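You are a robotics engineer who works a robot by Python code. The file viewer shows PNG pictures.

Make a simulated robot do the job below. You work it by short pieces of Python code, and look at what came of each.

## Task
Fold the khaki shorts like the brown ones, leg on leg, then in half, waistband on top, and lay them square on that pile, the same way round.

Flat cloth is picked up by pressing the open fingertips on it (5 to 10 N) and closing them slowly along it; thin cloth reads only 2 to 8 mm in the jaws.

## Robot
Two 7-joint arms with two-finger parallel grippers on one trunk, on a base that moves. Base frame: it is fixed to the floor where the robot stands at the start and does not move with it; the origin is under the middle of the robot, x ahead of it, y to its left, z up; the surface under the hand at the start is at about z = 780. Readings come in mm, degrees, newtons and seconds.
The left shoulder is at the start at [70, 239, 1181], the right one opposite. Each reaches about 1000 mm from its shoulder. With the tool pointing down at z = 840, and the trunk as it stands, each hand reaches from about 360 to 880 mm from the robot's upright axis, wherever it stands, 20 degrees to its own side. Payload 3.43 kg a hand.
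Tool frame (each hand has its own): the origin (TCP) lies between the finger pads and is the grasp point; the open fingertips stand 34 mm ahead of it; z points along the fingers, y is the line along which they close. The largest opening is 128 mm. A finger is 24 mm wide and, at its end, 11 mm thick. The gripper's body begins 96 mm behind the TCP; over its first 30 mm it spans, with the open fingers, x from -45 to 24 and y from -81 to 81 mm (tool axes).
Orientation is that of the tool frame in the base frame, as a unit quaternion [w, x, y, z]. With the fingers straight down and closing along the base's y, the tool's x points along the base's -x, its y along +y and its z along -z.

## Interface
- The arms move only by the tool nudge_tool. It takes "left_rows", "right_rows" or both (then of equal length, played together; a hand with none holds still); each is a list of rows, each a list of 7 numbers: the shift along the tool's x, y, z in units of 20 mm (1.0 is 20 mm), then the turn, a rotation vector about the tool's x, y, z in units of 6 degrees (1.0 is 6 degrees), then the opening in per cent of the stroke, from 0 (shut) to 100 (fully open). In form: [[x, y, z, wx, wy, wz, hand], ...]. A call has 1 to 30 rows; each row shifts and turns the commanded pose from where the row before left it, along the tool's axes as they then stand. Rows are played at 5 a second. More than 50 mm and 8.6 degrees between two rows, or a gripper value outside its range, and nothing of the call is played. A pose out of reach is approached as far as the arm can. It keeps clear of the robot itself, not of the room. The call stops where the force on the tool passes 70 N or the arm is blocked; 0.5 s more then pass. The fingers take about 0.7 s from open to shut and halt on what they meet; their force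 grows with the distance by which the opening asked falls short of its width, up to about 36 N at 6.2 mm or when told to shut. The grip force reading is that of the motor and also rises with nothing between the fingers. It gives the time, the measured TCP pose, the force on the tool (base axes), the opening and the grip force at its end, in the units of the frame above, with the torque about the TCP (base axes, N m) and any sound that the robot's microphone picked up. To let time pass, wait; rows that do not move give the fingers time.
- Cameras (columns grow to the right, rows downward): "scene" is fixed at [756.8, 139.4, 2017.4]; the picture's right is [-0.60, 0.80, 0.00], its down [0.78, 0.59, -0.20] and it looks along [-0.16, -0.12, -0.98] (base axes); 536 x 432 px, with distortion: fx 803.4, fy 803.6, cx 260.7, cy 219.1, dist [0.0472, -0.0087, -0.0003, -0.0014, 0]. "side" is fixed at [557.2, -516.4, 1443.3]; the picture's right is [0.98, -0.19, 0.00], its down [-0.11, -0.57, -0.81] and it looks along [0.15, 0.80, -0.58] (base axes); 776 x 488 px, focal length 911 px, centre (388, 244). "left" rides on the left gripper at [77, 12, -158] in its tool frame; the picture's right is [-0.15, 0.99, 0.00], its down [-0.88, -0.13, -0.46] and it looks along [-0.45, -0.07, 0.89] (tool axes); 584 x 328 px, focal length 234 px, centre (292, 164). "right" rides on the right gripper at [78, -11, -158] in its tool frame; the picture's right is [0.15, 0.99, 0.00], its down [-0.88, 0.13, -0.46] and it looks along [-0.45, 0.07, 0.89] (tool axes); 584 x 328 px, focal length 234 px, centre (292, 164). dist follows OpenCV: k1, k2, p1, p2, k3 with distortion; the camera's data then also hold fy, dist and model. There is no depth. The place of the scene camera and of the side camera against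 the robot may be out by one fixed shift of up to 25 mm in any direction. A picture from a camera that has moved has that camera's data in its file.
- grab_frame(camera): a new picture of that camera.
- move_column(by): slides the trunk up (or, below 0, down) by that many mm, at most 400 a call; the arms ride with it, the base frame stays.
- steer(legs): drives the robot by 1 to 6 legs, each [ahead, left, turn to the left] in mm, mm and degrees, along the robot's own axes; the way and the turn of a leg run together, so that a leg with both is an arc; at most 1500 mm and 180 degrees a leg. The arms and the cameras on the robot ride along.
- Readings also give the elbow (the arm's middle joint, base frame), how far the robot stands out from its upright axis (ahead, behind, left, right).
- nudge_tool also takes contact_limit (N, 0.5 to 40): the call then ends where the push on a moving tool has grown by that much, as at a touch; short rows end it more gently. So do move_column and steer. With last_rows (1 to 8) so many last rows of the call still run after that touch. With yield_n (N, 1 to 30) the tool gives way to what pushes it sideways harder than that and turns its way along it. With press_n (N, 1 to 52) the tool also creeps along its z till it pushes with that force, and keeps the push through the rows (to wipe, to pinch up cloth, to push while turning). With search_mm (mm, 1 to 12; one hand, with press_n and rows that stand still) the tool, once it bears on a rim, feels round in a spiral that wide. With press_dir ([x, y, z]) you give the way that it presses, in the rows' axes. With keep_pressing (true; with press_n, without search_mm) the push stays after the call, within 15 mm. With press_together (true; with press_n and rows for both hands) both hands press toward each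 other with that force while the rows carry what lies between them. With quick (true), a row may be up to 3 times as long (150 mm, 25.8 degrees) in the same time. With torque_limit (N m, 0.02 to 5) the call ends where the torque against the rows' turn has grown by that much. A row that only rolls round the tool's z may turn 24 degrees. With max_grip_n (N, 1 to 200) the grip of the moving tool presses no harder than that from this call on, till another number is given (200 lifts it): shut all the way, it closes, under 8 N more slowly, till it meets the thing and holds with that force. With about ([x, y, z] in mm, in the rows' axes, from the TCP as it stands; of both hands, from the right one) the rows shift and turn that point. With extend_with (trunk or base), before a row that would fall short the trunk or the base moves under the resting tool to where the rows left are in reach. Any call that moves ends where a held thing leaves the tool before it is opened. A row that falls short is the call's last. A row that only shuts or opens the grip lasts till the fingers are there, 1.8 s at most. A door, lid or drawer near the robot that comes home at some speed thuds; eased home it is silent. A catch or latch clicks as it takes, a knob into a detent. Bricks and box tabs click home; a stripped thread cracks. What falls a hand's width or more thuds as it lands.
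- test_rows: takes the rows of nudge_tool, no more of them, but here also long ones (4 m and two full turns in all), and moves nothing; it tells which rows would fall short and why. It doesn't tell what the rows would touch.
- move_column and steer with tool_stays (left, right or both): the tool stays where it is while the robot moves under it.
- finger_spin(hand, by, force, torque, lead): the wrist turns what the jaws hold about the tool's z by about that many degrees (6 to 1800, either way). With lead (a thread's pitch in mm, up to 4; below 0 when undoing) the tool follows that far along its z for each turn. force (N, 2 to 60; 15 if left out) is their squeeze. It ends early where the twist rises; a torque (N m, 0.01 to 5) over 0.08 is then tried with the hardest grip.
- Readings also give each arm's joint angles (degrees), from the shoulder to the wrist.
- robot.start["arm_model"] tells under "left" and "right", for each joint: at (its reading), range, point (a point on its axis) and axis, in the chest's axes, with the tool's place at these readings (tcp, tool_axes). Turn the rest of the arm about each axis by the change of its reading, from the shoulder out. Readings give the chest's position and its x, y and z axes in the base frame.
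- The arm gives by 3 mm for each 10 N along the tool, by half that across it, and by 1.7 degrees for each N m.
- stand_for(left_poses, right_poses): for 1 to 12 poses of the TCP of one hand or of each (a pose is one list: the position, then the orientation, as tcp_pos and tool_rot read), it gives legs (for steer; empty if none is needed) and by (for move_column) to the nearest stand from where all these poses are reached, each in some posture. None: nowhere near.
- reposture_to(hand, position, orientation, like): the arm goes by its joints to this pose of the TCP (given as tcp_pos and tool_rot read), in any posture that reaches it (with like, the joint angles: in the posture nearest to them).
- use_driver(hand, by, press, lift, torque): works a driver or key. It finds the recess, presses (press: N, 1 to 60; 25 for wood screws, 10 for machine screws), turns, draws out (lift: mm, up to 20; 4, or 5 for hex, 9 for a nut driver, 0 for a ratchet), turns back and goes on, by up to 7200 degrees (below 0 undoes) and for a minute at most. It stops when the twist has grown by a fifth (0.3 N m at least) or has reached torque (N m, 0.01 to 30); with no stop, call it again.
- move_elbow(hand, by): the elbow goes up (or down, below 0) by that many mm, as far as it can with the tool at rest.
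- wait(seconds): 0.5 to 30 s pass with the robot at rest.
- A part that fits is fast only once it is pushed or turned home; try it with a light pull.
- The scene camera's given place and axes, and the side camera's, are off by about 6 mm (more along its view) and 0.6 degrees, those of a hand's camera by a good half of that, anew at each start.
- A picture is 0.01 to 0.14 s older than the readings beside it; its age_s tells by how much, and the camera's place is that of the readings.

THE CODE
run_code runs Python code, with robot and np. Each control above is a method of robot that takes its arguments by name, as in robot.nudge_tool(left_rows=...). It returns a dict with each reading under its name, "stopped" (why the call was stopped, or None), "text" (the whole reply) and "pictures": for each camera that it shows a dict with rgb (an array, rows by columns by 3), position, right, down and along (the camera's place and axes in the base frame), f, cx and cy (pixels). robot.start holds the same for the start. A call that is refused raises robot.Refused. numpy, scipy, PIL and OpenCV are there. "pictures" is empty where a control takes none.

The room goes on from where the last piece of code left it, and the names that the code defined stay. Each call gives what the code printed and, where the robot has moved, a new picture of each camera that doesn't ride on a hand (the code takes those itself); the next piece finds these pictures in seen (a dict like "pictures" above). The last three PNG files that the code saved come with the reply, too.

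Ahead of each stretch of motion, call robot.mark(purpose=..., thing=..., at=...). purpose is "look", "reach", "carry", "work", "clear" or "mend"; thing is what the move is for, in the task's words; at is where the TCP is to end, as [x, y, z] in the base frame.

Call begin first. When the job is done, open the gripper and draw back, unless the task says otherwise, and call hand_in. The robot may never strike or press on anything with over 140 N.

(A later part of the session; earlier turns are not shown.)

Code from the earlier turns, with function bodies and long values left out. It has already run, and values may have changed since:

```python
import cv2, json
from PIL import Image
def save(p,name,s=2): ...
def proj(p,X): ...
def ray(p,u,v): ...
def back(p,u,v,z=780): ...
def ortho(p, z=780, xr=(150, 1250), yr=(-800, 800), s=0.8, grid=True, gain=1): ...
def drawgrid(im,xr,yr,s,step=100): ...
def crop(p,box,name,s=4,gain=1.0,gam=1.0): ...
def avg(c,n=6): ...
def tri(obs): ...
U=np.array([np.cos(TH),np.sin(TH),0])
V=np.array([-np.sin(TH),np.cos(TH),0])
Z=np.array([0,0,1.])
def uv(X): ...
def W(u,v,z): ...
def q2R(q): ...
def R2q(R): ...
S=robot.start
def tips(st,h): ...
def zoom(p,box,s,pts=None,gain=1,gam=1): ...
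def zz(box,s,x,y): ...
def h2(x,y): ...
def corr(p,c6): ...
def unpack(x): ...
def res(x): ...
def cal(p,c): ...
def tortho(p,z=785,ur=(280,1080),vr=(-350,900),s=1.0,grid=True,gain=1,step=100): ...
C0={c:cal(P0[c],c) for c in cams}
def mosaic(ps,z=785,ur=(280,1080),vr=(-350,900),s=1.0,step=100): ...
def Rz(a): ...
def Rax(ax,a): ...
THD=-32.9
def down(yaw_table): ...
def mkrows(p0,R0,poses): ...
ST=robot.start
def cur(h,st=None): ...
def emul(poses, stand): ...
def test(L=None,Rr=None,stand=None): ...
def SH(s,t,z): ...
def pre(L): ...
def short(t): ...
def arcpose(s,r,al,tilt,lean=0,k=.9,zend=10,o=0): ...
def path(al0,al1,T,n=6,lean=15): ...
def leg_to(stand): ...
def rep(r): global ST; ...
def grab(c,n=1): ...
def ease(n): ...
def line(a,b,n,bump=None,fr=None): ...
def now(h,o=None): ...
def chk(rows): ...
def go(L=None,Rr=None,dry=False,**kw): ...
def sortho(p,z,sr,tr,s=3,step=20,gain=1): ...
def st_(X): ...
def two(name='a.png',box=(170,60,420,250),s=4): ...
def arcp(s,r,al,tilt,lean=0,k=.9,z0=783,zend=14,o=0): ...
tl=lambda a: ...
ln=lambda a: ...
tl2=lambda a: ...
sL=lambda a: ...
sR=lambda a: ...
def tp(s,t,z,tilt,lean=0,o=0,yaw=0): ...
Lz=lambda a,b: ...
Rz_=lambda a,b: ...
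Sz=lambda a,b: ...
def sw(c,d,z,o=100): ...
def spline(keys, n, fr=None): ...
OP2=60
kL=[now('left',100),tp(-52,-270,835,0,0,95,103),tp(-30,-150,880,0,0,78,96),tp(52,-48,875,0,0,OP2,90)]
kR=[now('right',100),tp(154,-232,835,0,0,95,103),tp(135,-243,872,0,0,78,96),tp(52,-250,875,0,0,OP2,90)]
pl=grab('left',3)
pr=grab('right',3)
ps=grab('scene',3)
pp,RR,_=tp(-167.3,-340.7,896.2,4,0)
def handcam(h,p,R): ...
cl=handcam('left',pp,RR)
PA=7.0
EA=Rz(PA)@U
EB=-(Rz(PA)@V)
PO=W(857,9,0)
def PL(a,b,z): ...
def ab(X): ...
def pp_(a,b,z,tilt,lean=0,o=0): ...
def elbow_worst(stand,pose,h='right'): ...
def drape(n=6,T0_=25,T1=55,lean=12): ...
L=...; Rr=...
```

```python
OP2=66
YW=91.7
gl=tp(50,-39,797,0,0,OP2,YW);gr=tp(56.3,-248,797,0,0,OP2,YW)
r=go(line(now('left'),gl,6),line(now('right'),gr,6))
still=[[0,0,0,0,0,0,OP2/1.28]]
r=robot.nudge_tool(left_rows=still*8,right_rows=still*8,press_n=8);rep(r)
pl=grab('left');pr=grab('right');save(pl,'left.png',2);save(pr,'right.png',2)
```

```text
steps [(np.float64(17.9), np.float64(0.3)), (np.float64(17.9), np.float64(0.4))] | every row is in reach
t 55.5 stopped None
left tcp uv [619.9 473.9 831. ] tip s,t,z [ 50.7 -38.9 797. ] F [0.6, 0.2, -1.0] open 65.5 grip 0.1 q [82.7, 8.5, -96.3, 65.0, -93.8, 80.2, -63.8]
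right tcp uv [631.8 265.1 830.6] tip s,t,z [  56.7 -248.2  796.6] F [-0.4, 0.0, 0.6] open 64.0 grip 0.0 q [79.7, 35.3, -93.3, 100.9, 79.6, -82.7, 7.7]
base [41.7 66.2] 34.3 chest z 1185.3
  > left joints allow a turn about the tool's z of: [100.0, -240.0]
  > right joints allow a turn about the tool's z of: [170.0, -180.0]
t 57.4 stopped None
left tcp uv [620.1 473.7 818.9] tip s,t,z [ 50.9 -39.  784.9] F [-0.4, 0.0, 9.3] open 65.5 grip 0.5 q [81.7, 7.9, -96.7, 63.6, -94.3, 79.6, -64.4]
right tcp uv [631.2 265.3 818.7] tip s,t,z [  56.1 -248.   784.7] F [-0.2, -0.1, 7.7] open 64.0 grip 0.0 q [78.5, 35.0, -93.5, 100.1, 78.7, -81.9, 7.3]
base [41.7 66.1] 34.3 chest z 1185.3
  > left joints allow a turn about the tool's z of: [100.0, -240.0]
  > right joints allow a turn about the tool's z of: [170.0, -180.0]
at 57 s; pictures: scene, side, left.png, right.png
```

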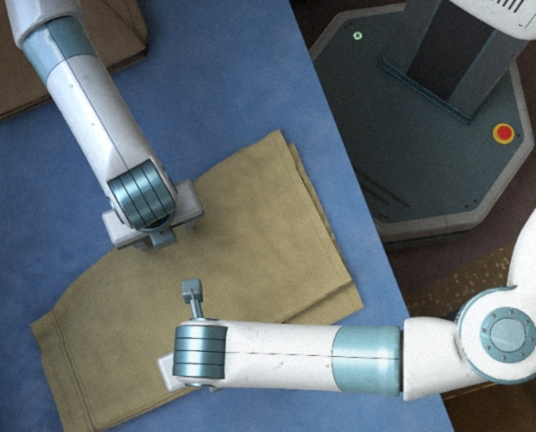

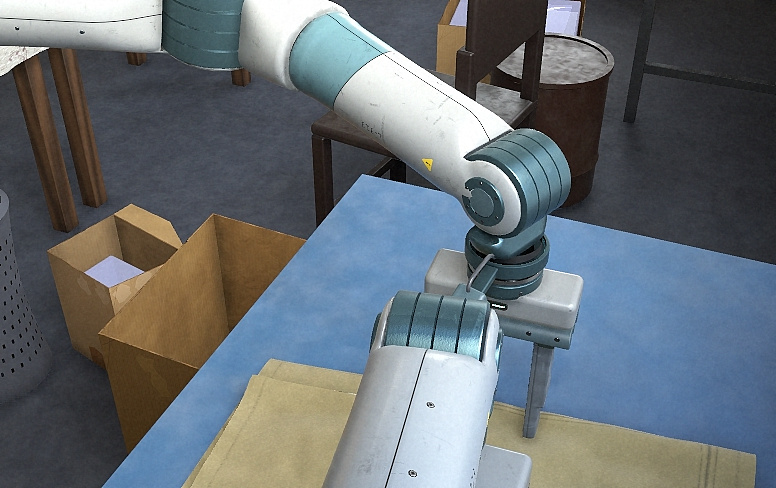

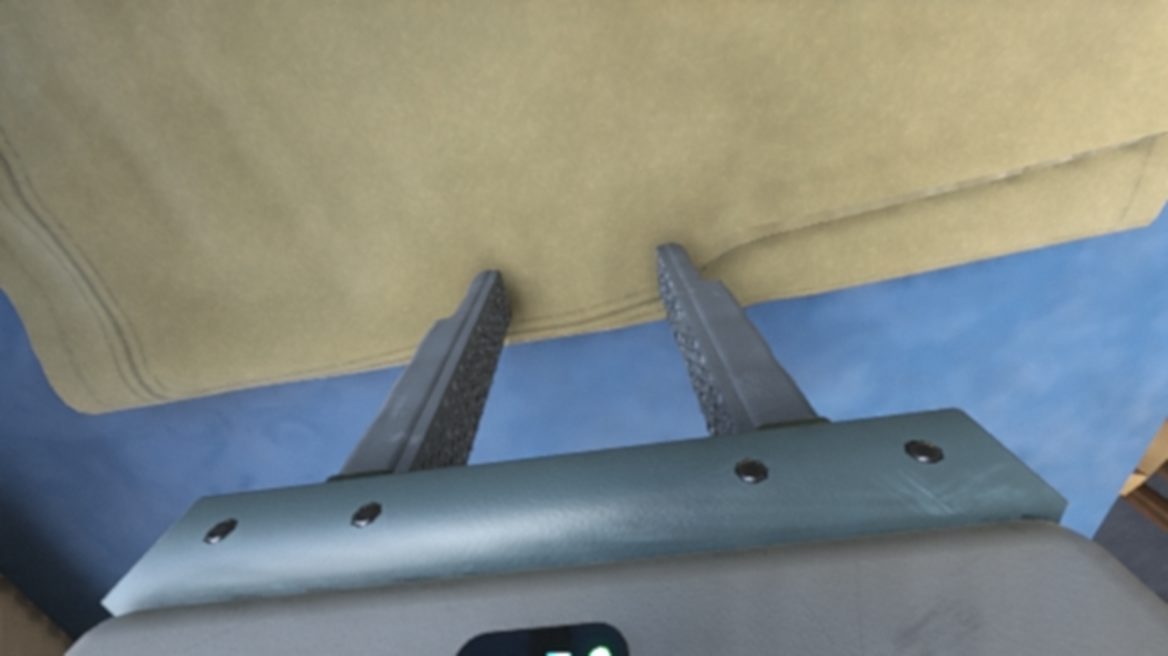

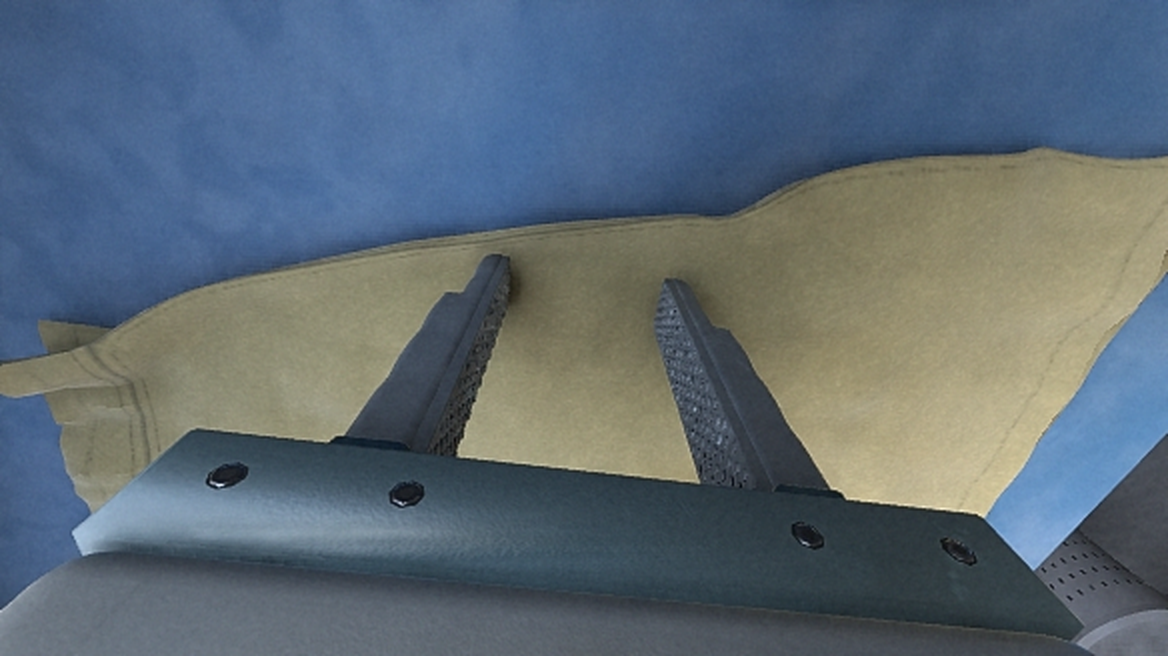

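```python
robot.mark(purpose='work',thing='pinch the khaki shorts along their middle line',at=[float(v) for v in cur('left')[0]])
rows=[[0,0,0,0,0,0,o/1.28] for o in (59,52,45,38,31,24,17,0,0)]
r=robot.nudge_tool(left_rows=rows,right_rows=rows,press_n=8,max_grip_n=200);rep(r)
pl=grab('left');pr=grab('right');ps=grab('scene',3);save(pl,'left.png',2);save(pr,'right.png',2)
Image.fromarray(sortho(ps,790,(-260,330),(-400,100),1.6,50,1.3)).save('a.png')
```

```text
t 65.6 stopped None
left tcp uv [620.8 473.8 818.8] tip s,t,z [ 51.7 -39.2 784.8] F [-1.8, 0.0, 8.4] open 7.0 grip 9.6 q [81.6, 8.1, -96.5, 63.7, -94.2, 79.2, -64.5]
right tcp uv [631.7 266.1 820.4] tip s,t,z [  56.5 -247.1  786.4] F [0.8, 0.5, 7.7] open 7.8 grip 33.9 q [78.6, 35.1, -93.3, 100.1, 78.8, -81.9, 7.0]
base [41.7 66.2] 34.3 chest z 1185.3
  > left joints allow a turn about the tool's z of: [100.0, -240.0]
  > right joints allow a turn about the tool's z of: [170.0, -180.0]
at 66 s; pictures: scene, side, left.png, right.png, a.png
```

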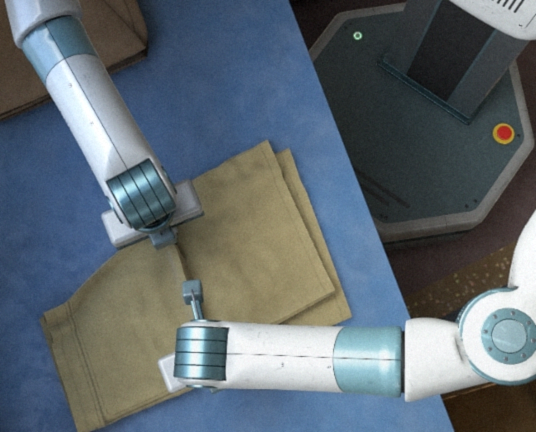

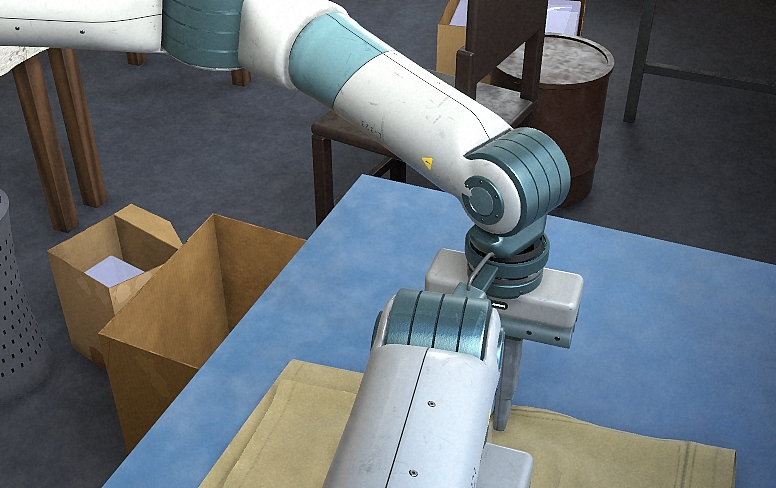

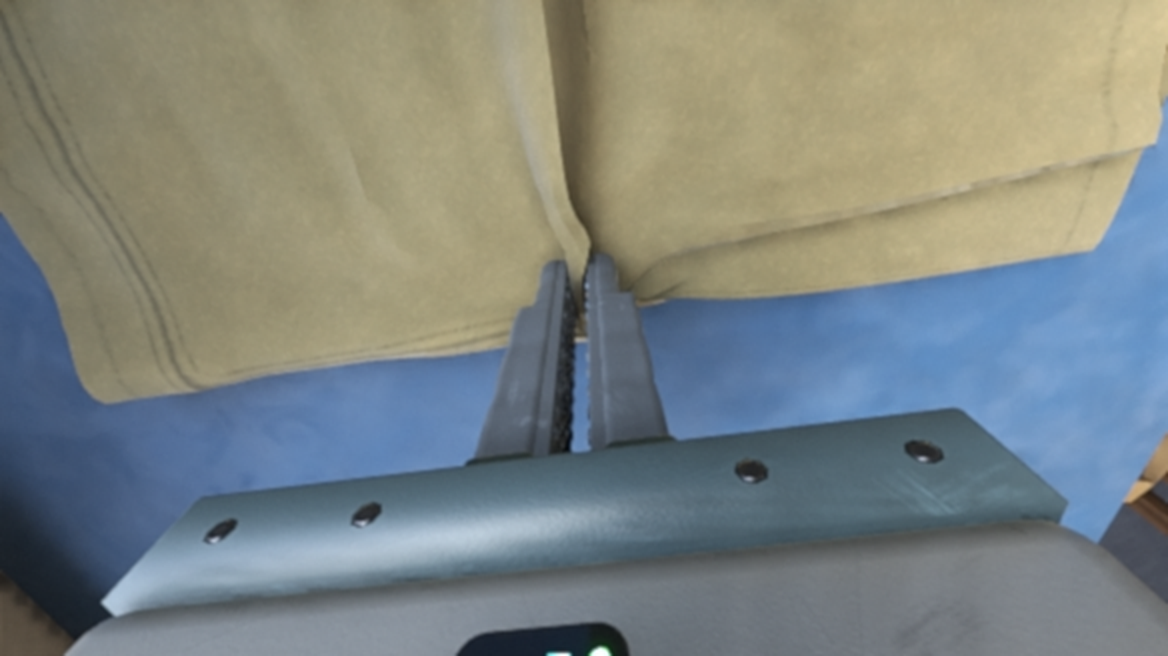

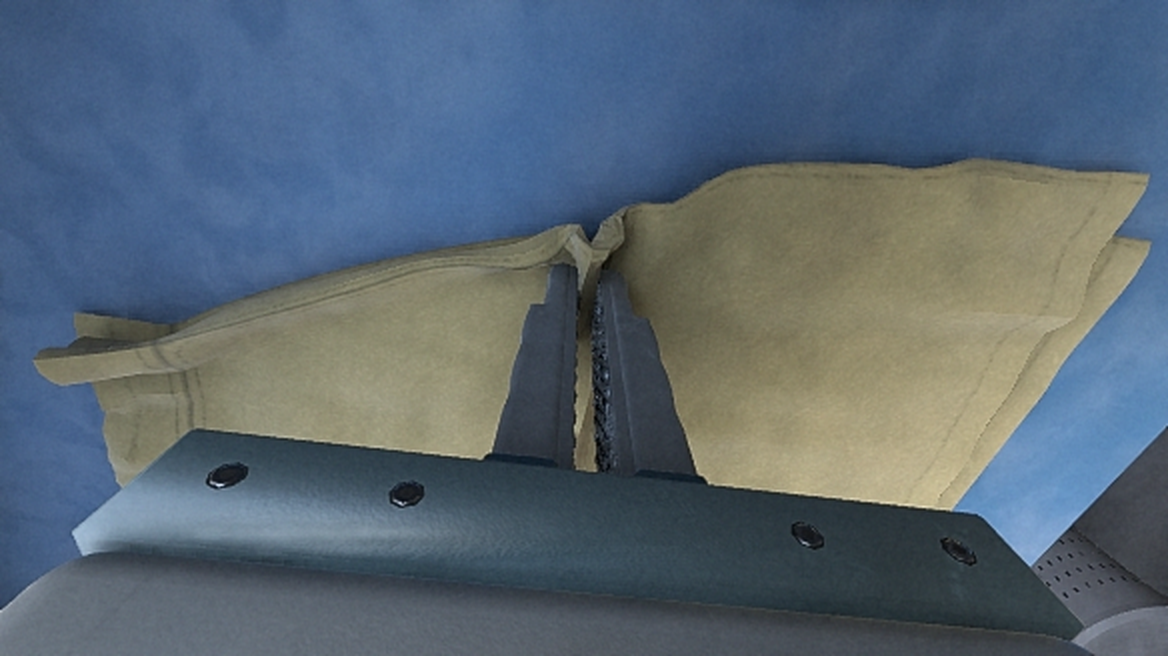

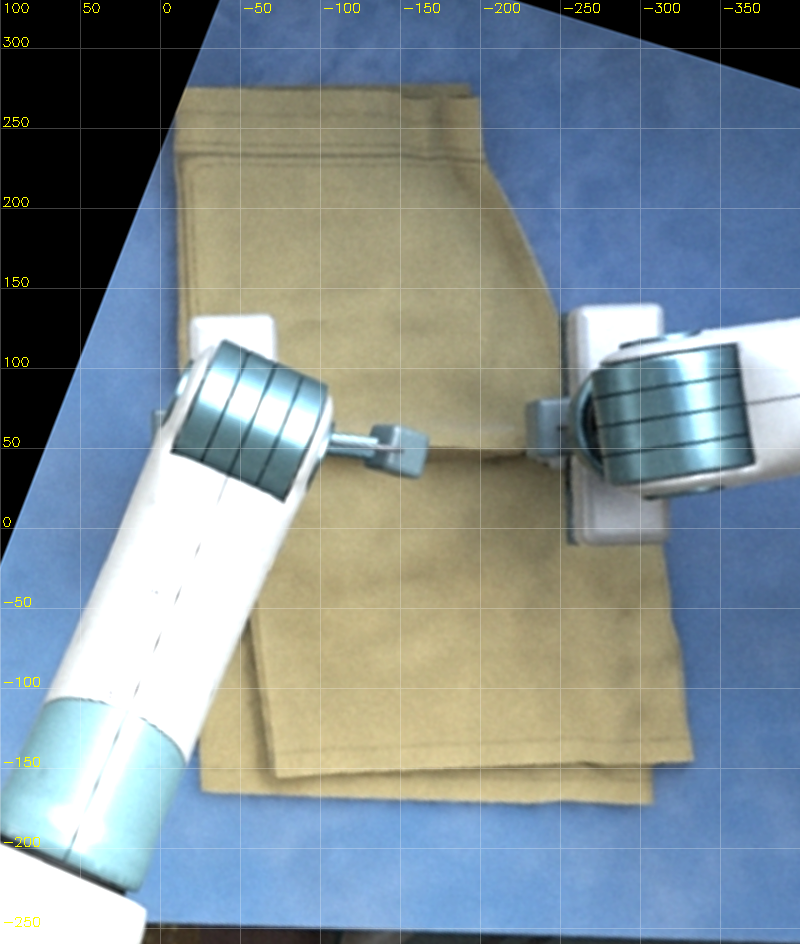

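```python
r=robot.nudge_tool(left_rows=[[0,0,0,0,0,0,0]]*2,max_grip_n=32);rep(r)
pl=grab('left',5);pr=grab('right',5)
Image.fromarray(zoom(pr,(230,70,360,180),9,gain=1.7)).save('a.png')
Image.fromarray(zoom(pl,(230,90,360,200),9,gain=1.3)).save('b.png')
```

```text
t 66.4 stopped None
left tcp uv [620.7 473.6 819. ] tip s,t,z [ 51.8 -39.4 785. ] F [-1.1, 0.1, 7.2] open 5.1 grip 35.3 q [81.7, 8.3, -96.5, 64.2, -94.4, 79.0, -64.1]
right tcp uv [631.8 266.1 820.4] tip s,t,z [  56.6 -247.   786.4] F [0.7, 0.3, 7.5] open 7.8 grip 33.8 q [78.6, 35.1, -93.3, 100.1, 78.8, -81.9, 7.0]
base [41.8 66.1] 34.3 chest z 1185.3
  > left joints allow a turn about the tool's z of: [100.0, -240.0]
at 66 s; pictures: scene, side, a.png, b.png
```

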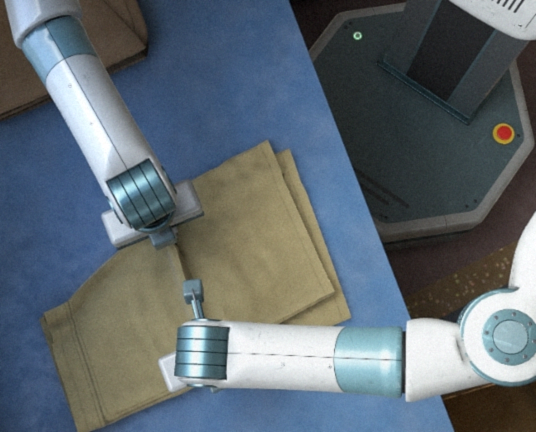

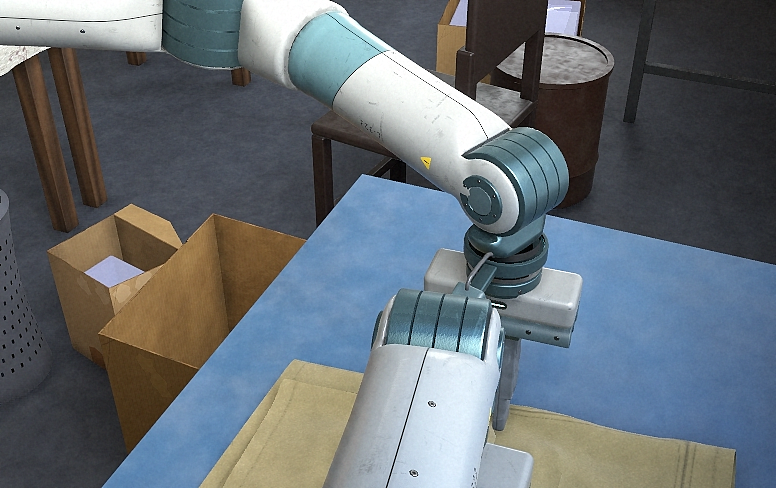

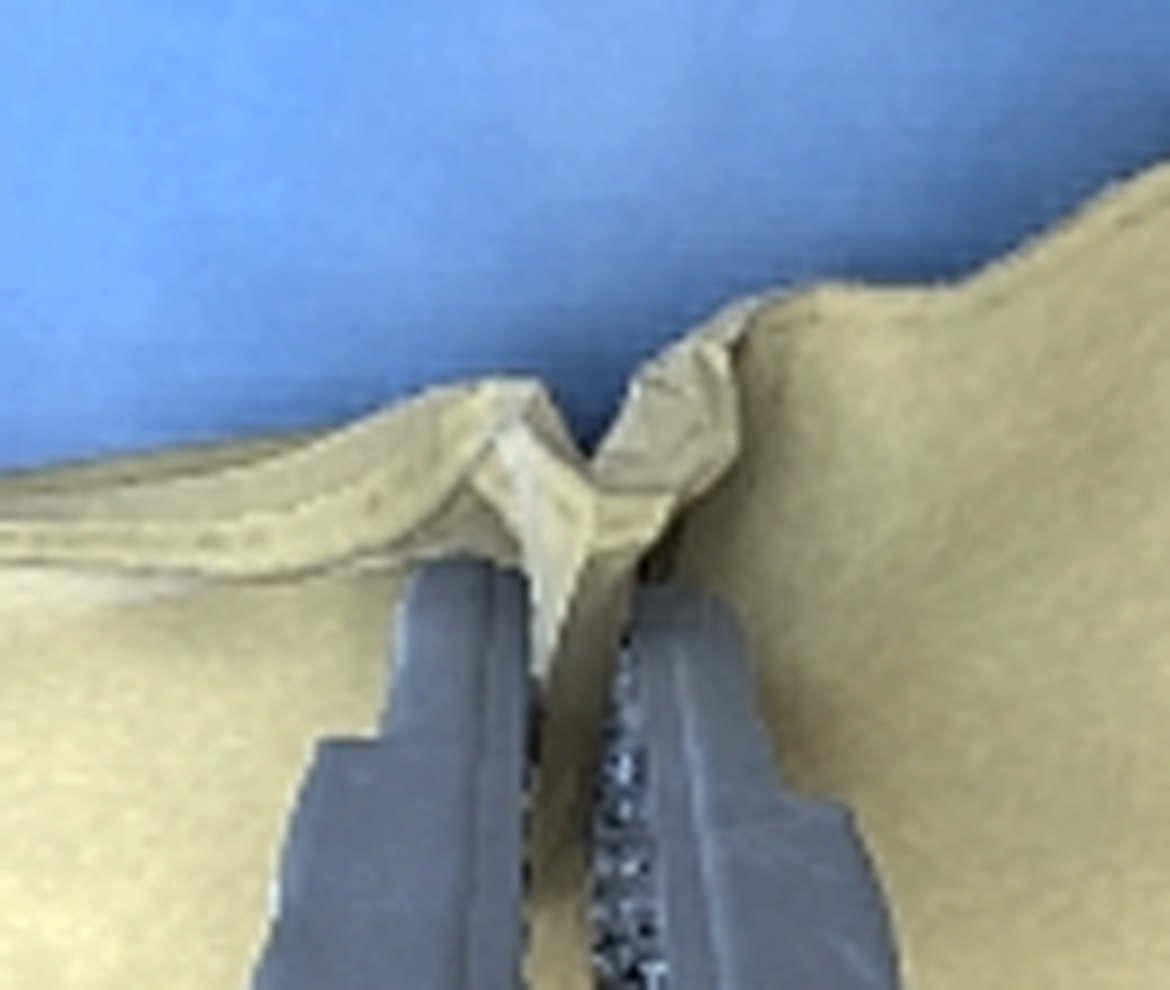

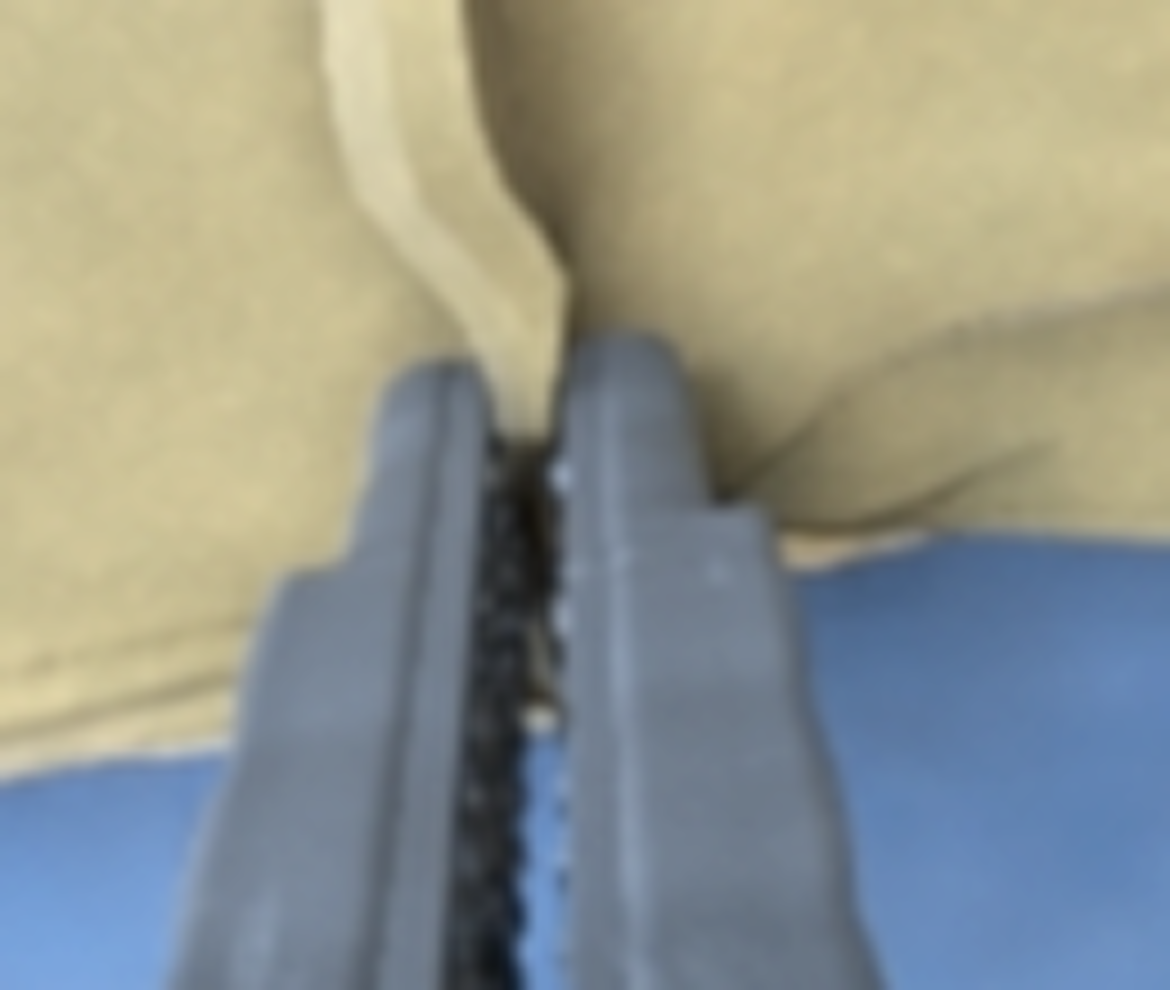

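```python
robot.mark(purpose='work',thing='fold the khaki shorts in half by lifting their middle line',at=[float(v) for v in SH(51.8,-39.4,1080)])
r=go(line(now('left',0),tp(51.8,-39.4,855,0,0,0,YW),7),line(now('right',0),tp(56.6,-247,855,0,0,0,YW),7))
pl=grab('left');pr=grab('right',3);ps=grab('scene',3);save(pl,'left.png',2);save(pr,'right.png',2)
Image.fromarray(sortho(ps,790,(-260,330),(-400,100),1.6,50,1.3)).save('a.png')
```

```text
steps [(np.float64(13.0), np.float64(0.1)), (np.float64(12.7), np.float64(0.0))] | every row is in reach
t 68.2 stopped None
left tcp uv [620.4 473.7 885.2] tip s,t,z [ 51.2 -39.3 851.2] F [-0.2, -0.4, -2.0] open 4.7 grip 35.0 q [86.6, 9.2, -94.4, 67.0, -91.2, 84.1, -63.0]
right tcp uv [631.4 265.4 884.6] tip s,t,z [  56.2 -247.8  850.6] F [-0.4, 1.0, -0.2] open 7.4 grip 33.1 q [83.2, 36.0, -90.1, 102.9, 83.6, -87.2, 8.0]
base [41.7 66.2] 34.3 chest z 1185.3
  > left joints allow a turn about the tool's z of: [100.0, -230.0]
  > right joints allow a turn about the tool's z of: [160.0, -180.0]
at 68 s; pictures: scene, side, left.png, right.png, a.png
```

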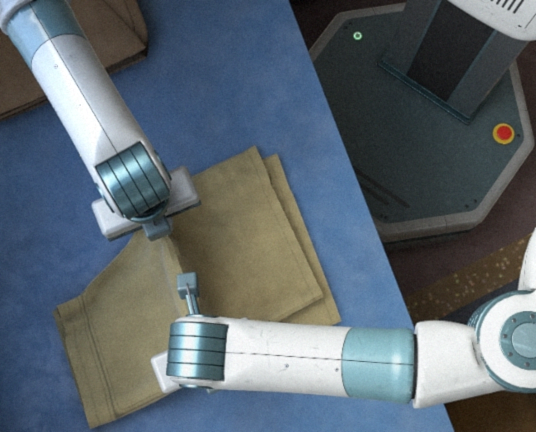

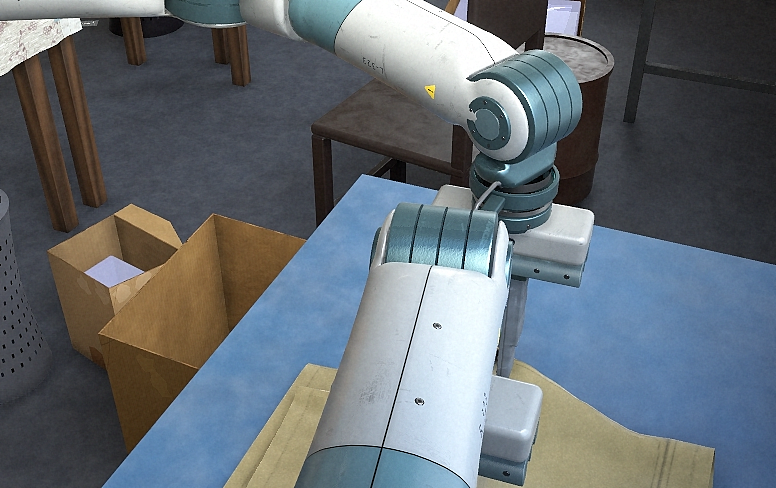

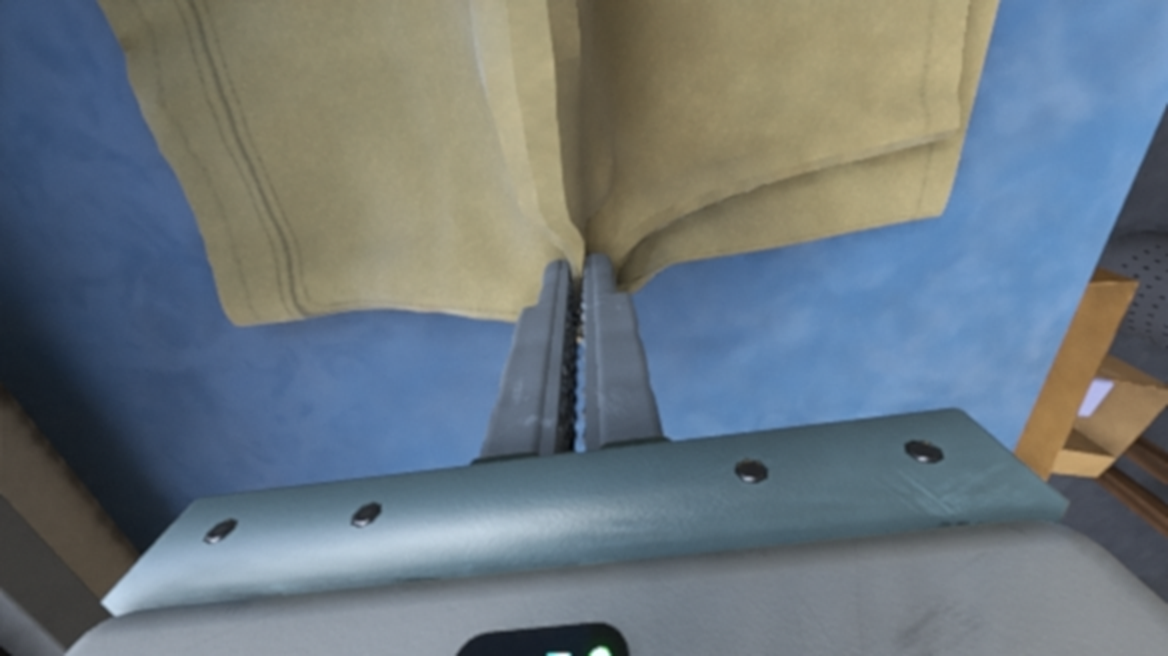

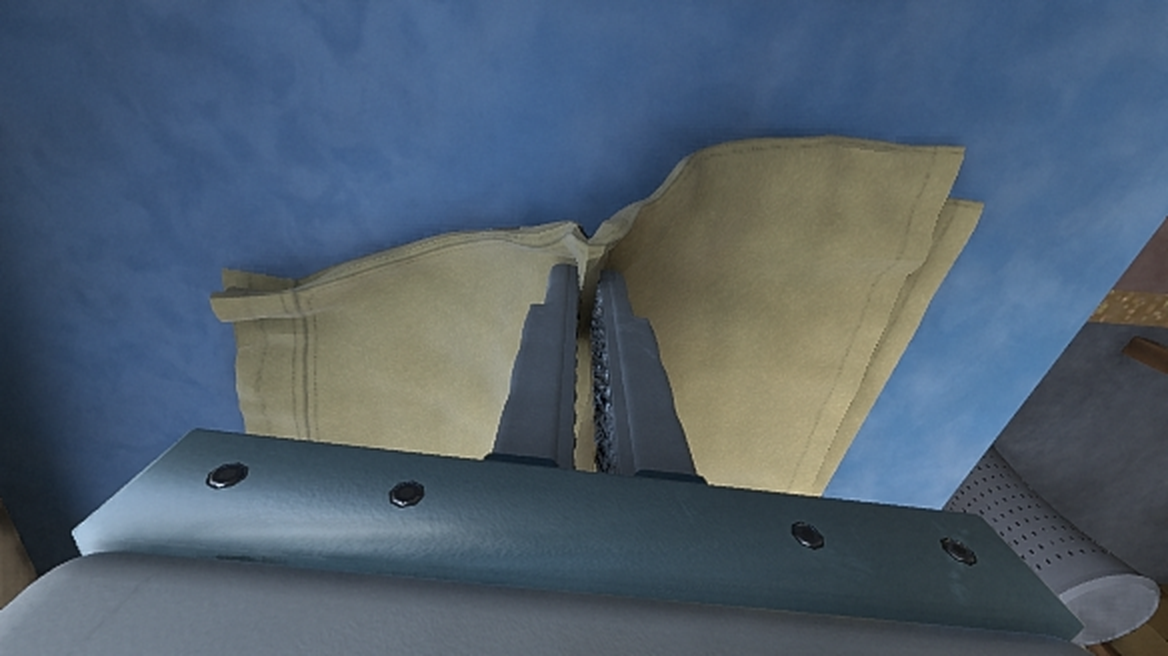

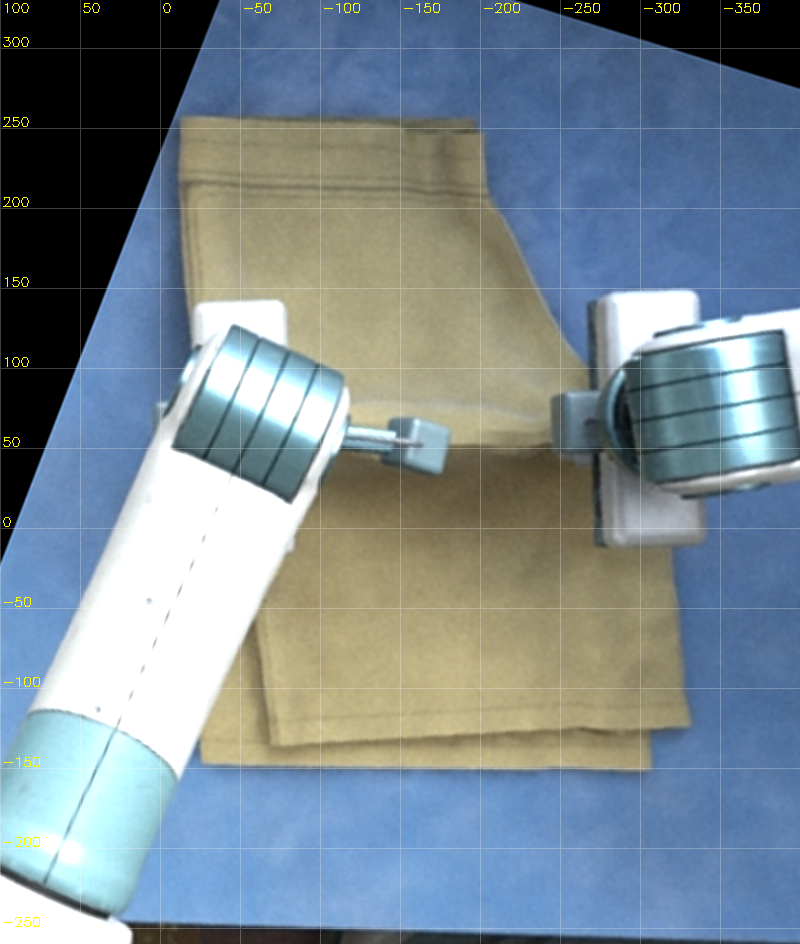

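```python
r=go(line(now('left',0),tp(51.8,-39.4,1065,0,0,0,YW),13),line(now('right',0),tp(56.6,-247,1065,0,0,0,YW),13))
pl=grab('left');pr=grab('right',3);ps=grab('scene',3);save(pl,'left.png',2);save(pr,'right.png',2)
for st in [(90,270,-39),(90,250,-36)]:
    print(st,short(test([now('left',0)],[now('right',0)],st)['text']))
```

```text
steps [(np.float64(18.8), np.float64(0.0)), (np.float64(18.8), np.float64(0.0))] | every row is in reach
t 71.4 stopped None
left tcp uv [ 622.2  473.5 1099.2] tip s,t,z [  52.9  -39.5 1065.2] F [-0.3, 0.0, -2.3] open 4.7 grip 35.0 q [102.4, 7.4, -87.1, 61.7, -81.3, 99.7, -65.6]
right tcp uv [ 631.3  267.9 1098.6] tip s,t,z [  56.1 -245.6 1064.6] F [-0.1, 0.9, -0.8] open 7.4 grip 32.5 q [102.5, 34.2, -84.3, 98.4, 102.4, -101.2, 6.4]
base [41.7 66.2] 34.3 chest z 1181.7
  > left joints allow a turn about the tool's z of: [100.0, -240.0]
  > right joints allow a turn about the tool's z of: [170.0, -180.0]
(90, 270, -39) right row 1 (row 1: joint 2 at its end (1 is at the shoulder); short by 49.0 mm and 7.0 de
(90, 250, -36) right row 1 (row 1: joint 2 at its end (1 is at the shoulder); short by 42.0 mm and 6.0 de
at 74 s; pictures: scene, side, left.png, right.png
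```

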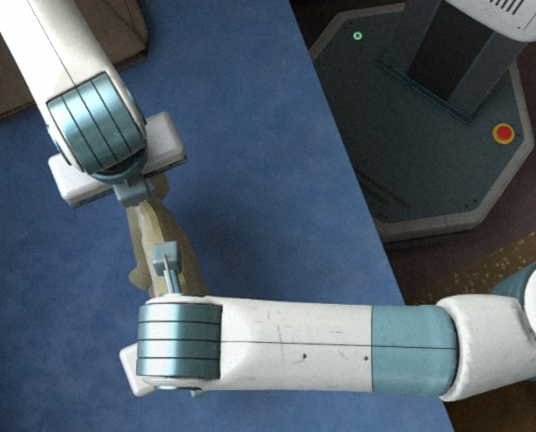

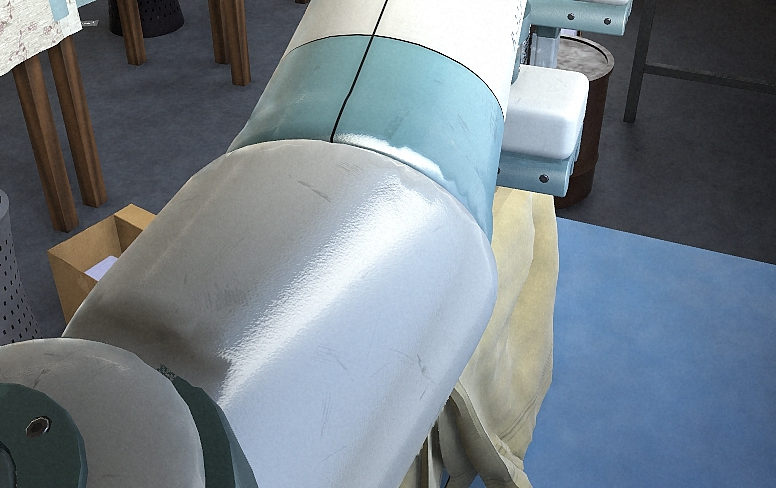

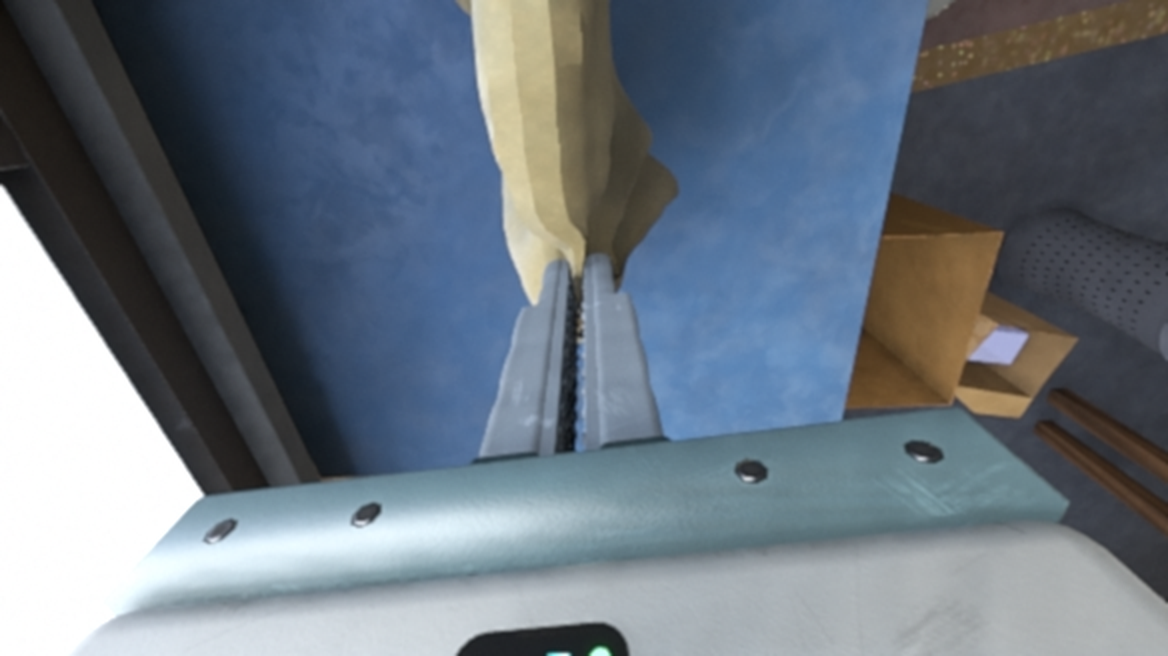

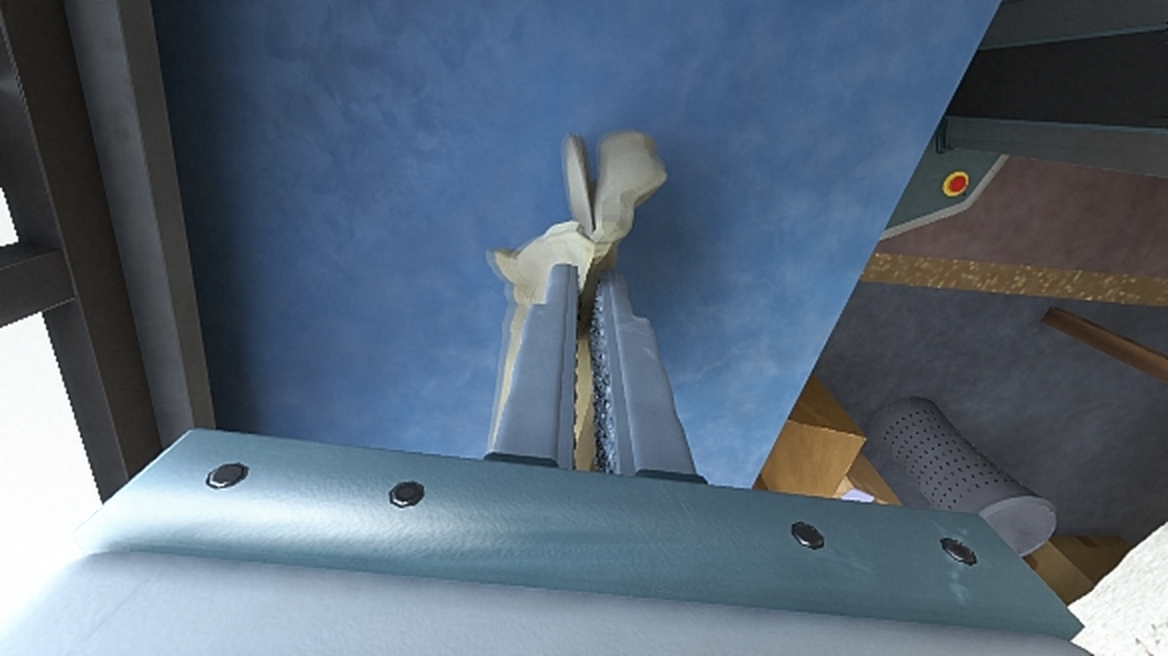

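```python
S3=(90,285,-40)
A_L=-30;A_R=A_L-207
carry=[pp_(A_L-32,112,1068,6),pp_(A_R-32,112,1068,6)]
cl_,cr_=emul(carry,S3)
b=ST['robot x, y, heading']
for q in (cl_,cr_): print('robot frame',(Rz(-b[2])@(q[0]-np.array([b[0],b[1],0]))).round(),'table',uv(q[0]))
print('elbow worst at end',elbow_worst(S3,carry[1]))
L=line(now('left',0),cl_,11);Rr=line(now('right',0),cr_,11)
print('spacing',[round(np.linalg.norm(a[0]-c[0])) for a,c in zip(L,Rr)])
go(L,Rr,dry=True)
lg=leg_to(S3);print(lg)
```

```text
robot frame [ 802.  162. 1102.] table [ 612.8  652.2 1101.8]
robot frame [ 661.   11. 1102.] table [ 581.5  447.6 1101.8]
elbow worst at end (652, array([ 296., -232., 1259.]))
spacing [206, 206, 205, 205, 205, 205, 206, 206, 206, 207, 207]
steps [(np.float64(19.0), np.float64(1.4)), (np.float64(19.8), np.float64(1.5))] | every row is in reach
[40.06715968347389, 237.21524665510591, -74.30000000000001]
at 75 s; pictures: scene, side
```

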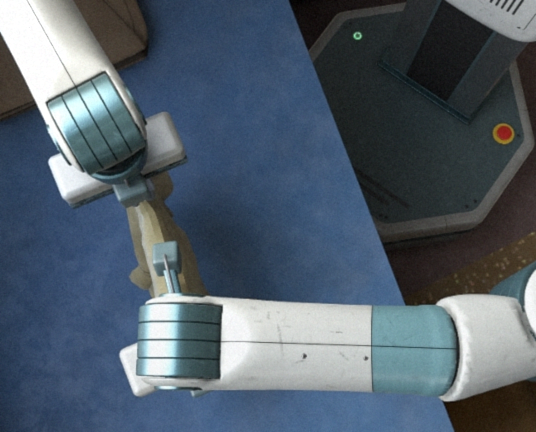

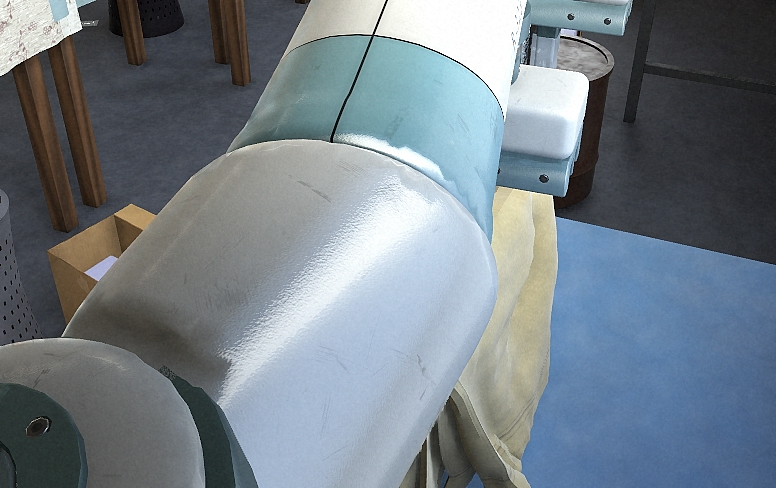

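```python
carry=[pp_(A_L-50,150,1060,10),pp_(A_R-50,150,1060,10)]
cl_,cr_=emul(carry,S3)
print('elbow worst at end',elbow_worst(S3,carry[1]))
L=line(now('left',0),cl_,10);Rr=line(now('right',0),cr_,10)
robot.mark(purpose='carry',thing='folded khaki shorts to the pile of brown shorts',at=[float(v) for v in pp_(A_L,15,830,55)[0]])
r=go(L,Rr)
b=ST['robot x, y, heading'];e=Rz(-b[2])@(np.array(ST['right_elbow'])-np.array([b[0],b[1],0]))
eend=uv(W(S3[0],S3[1],0)+Rz(THD+S3[2])@e);print('elbow at end',eend)
assert eend[1]>-290
r=robot.steer(legs=[leg_to(S3)]);rep(r)
print('tips',[ab(cur(h)[0]+34*cur(h)[1][:,2]) for h in('left','right')],'elbow',uv(np.array(ST['right_elbow'])))
robot.wait(seconds=1)
pl=grab('left');pr=grab('right');ps=grab('scene',3);save(pl,'left.png',2);save(pr,'right.png',2)
def portho(p,z,ar=(-400,80),br=(-80,340),s=1.6,step=50,gain=1.5):
    H=int((ar[1]-ar[0])*s);Wd=int((br[1]-br[0])*s)
    A,B=np.meshgrid(ar[1]-(np.arange(H)+.5)/s,br[0]+(np.arange(Wd)+.5)/s,indexing='ij')
    X=PO+A[...,None]*EA+B[...,None]*EB+z*Z
    m=np.nan_to_num(proj(p,X),nan=-1000).astype(np.float32)
    im=np.clip(cv2.remap(p['rgb'],m[...,0],m[...,1],cv2.INTER_CUBIC).astype(float)*gain,0,255).astype(np.uint8)
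    return drawgrid(im,ar,(-br[1],-br[0]),s,step) if step else im
Image.fromarray(np.hstack([portho(p,810) for p in(pl,pr)])).save('a.png')
```

```text
elbow worst at end (641, array([ 279., -251., 1252.]))
steps [(np.float64(18.7), np.float64(1.9)), (np.float64(18.8), np.float64(1.9))] | every row is in reach
t 77.7 stopped None
left tcp uv [ 645.5  630.  1092.5] tip s,t,z [  86.6  115.2 1059. ] F [-1.3, -0.8, -2.2] open 4.7 grip 33.8 q [100.0, 13.3, -85.6, 46.3, -86.1, 91.6, -99.3]
right tcp uv [ 614.2  425.6 1094.2] tip s,t,z [  49.6  -88.3 1060.7] F [1.2, 0.6, -2.3] open 7.4 grip 33.0 q [103.7, 12.0, -88.9, 79.1, 92.7, -99.7, 19.6]
base [41.7 66.2] 34.3 chest z 1182.3
  > left joints allow a turn about the tool's z of: [70.0, -270.0]
  > right joints allow a turn about the tool's z of: [150.0, -190.0]
elbow at end [ 272.  -252.6 1282. ]
t 81.4 stopped None
left tcp uv [ 791.9 -138.3 1093. ] tip s,t,z [ 205.6 -661.7 1059.5] F [-0.3, 0.5, -2.5] open 3.5 grip 31.4 q [100.1, 13.2, -85.6, 46.0, -86.0, 91.8, -99.3]
right tcp uv [ 586.3 -162.3 1094.4] tip s,t,z [-7.0000e-01 -6.8000e+02  1.0609e+03] F [1.6, -0.4, -1.7] open 6.6 grip 29.8 q [103.8, 12.0, -88.9, 79.2, 92.7, -99.7, 19.6]
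base [ 90.3 294.9] -40.2 chest z 1182.3
tips [array([ -82.5,  144.1, 1059.5]), array([-289.6,  143. , 1060.9])] elbow [ 267.9 -244.7 1282. ]
at 83 s; pictures: scene, side, left.png, right.png, a.png
```

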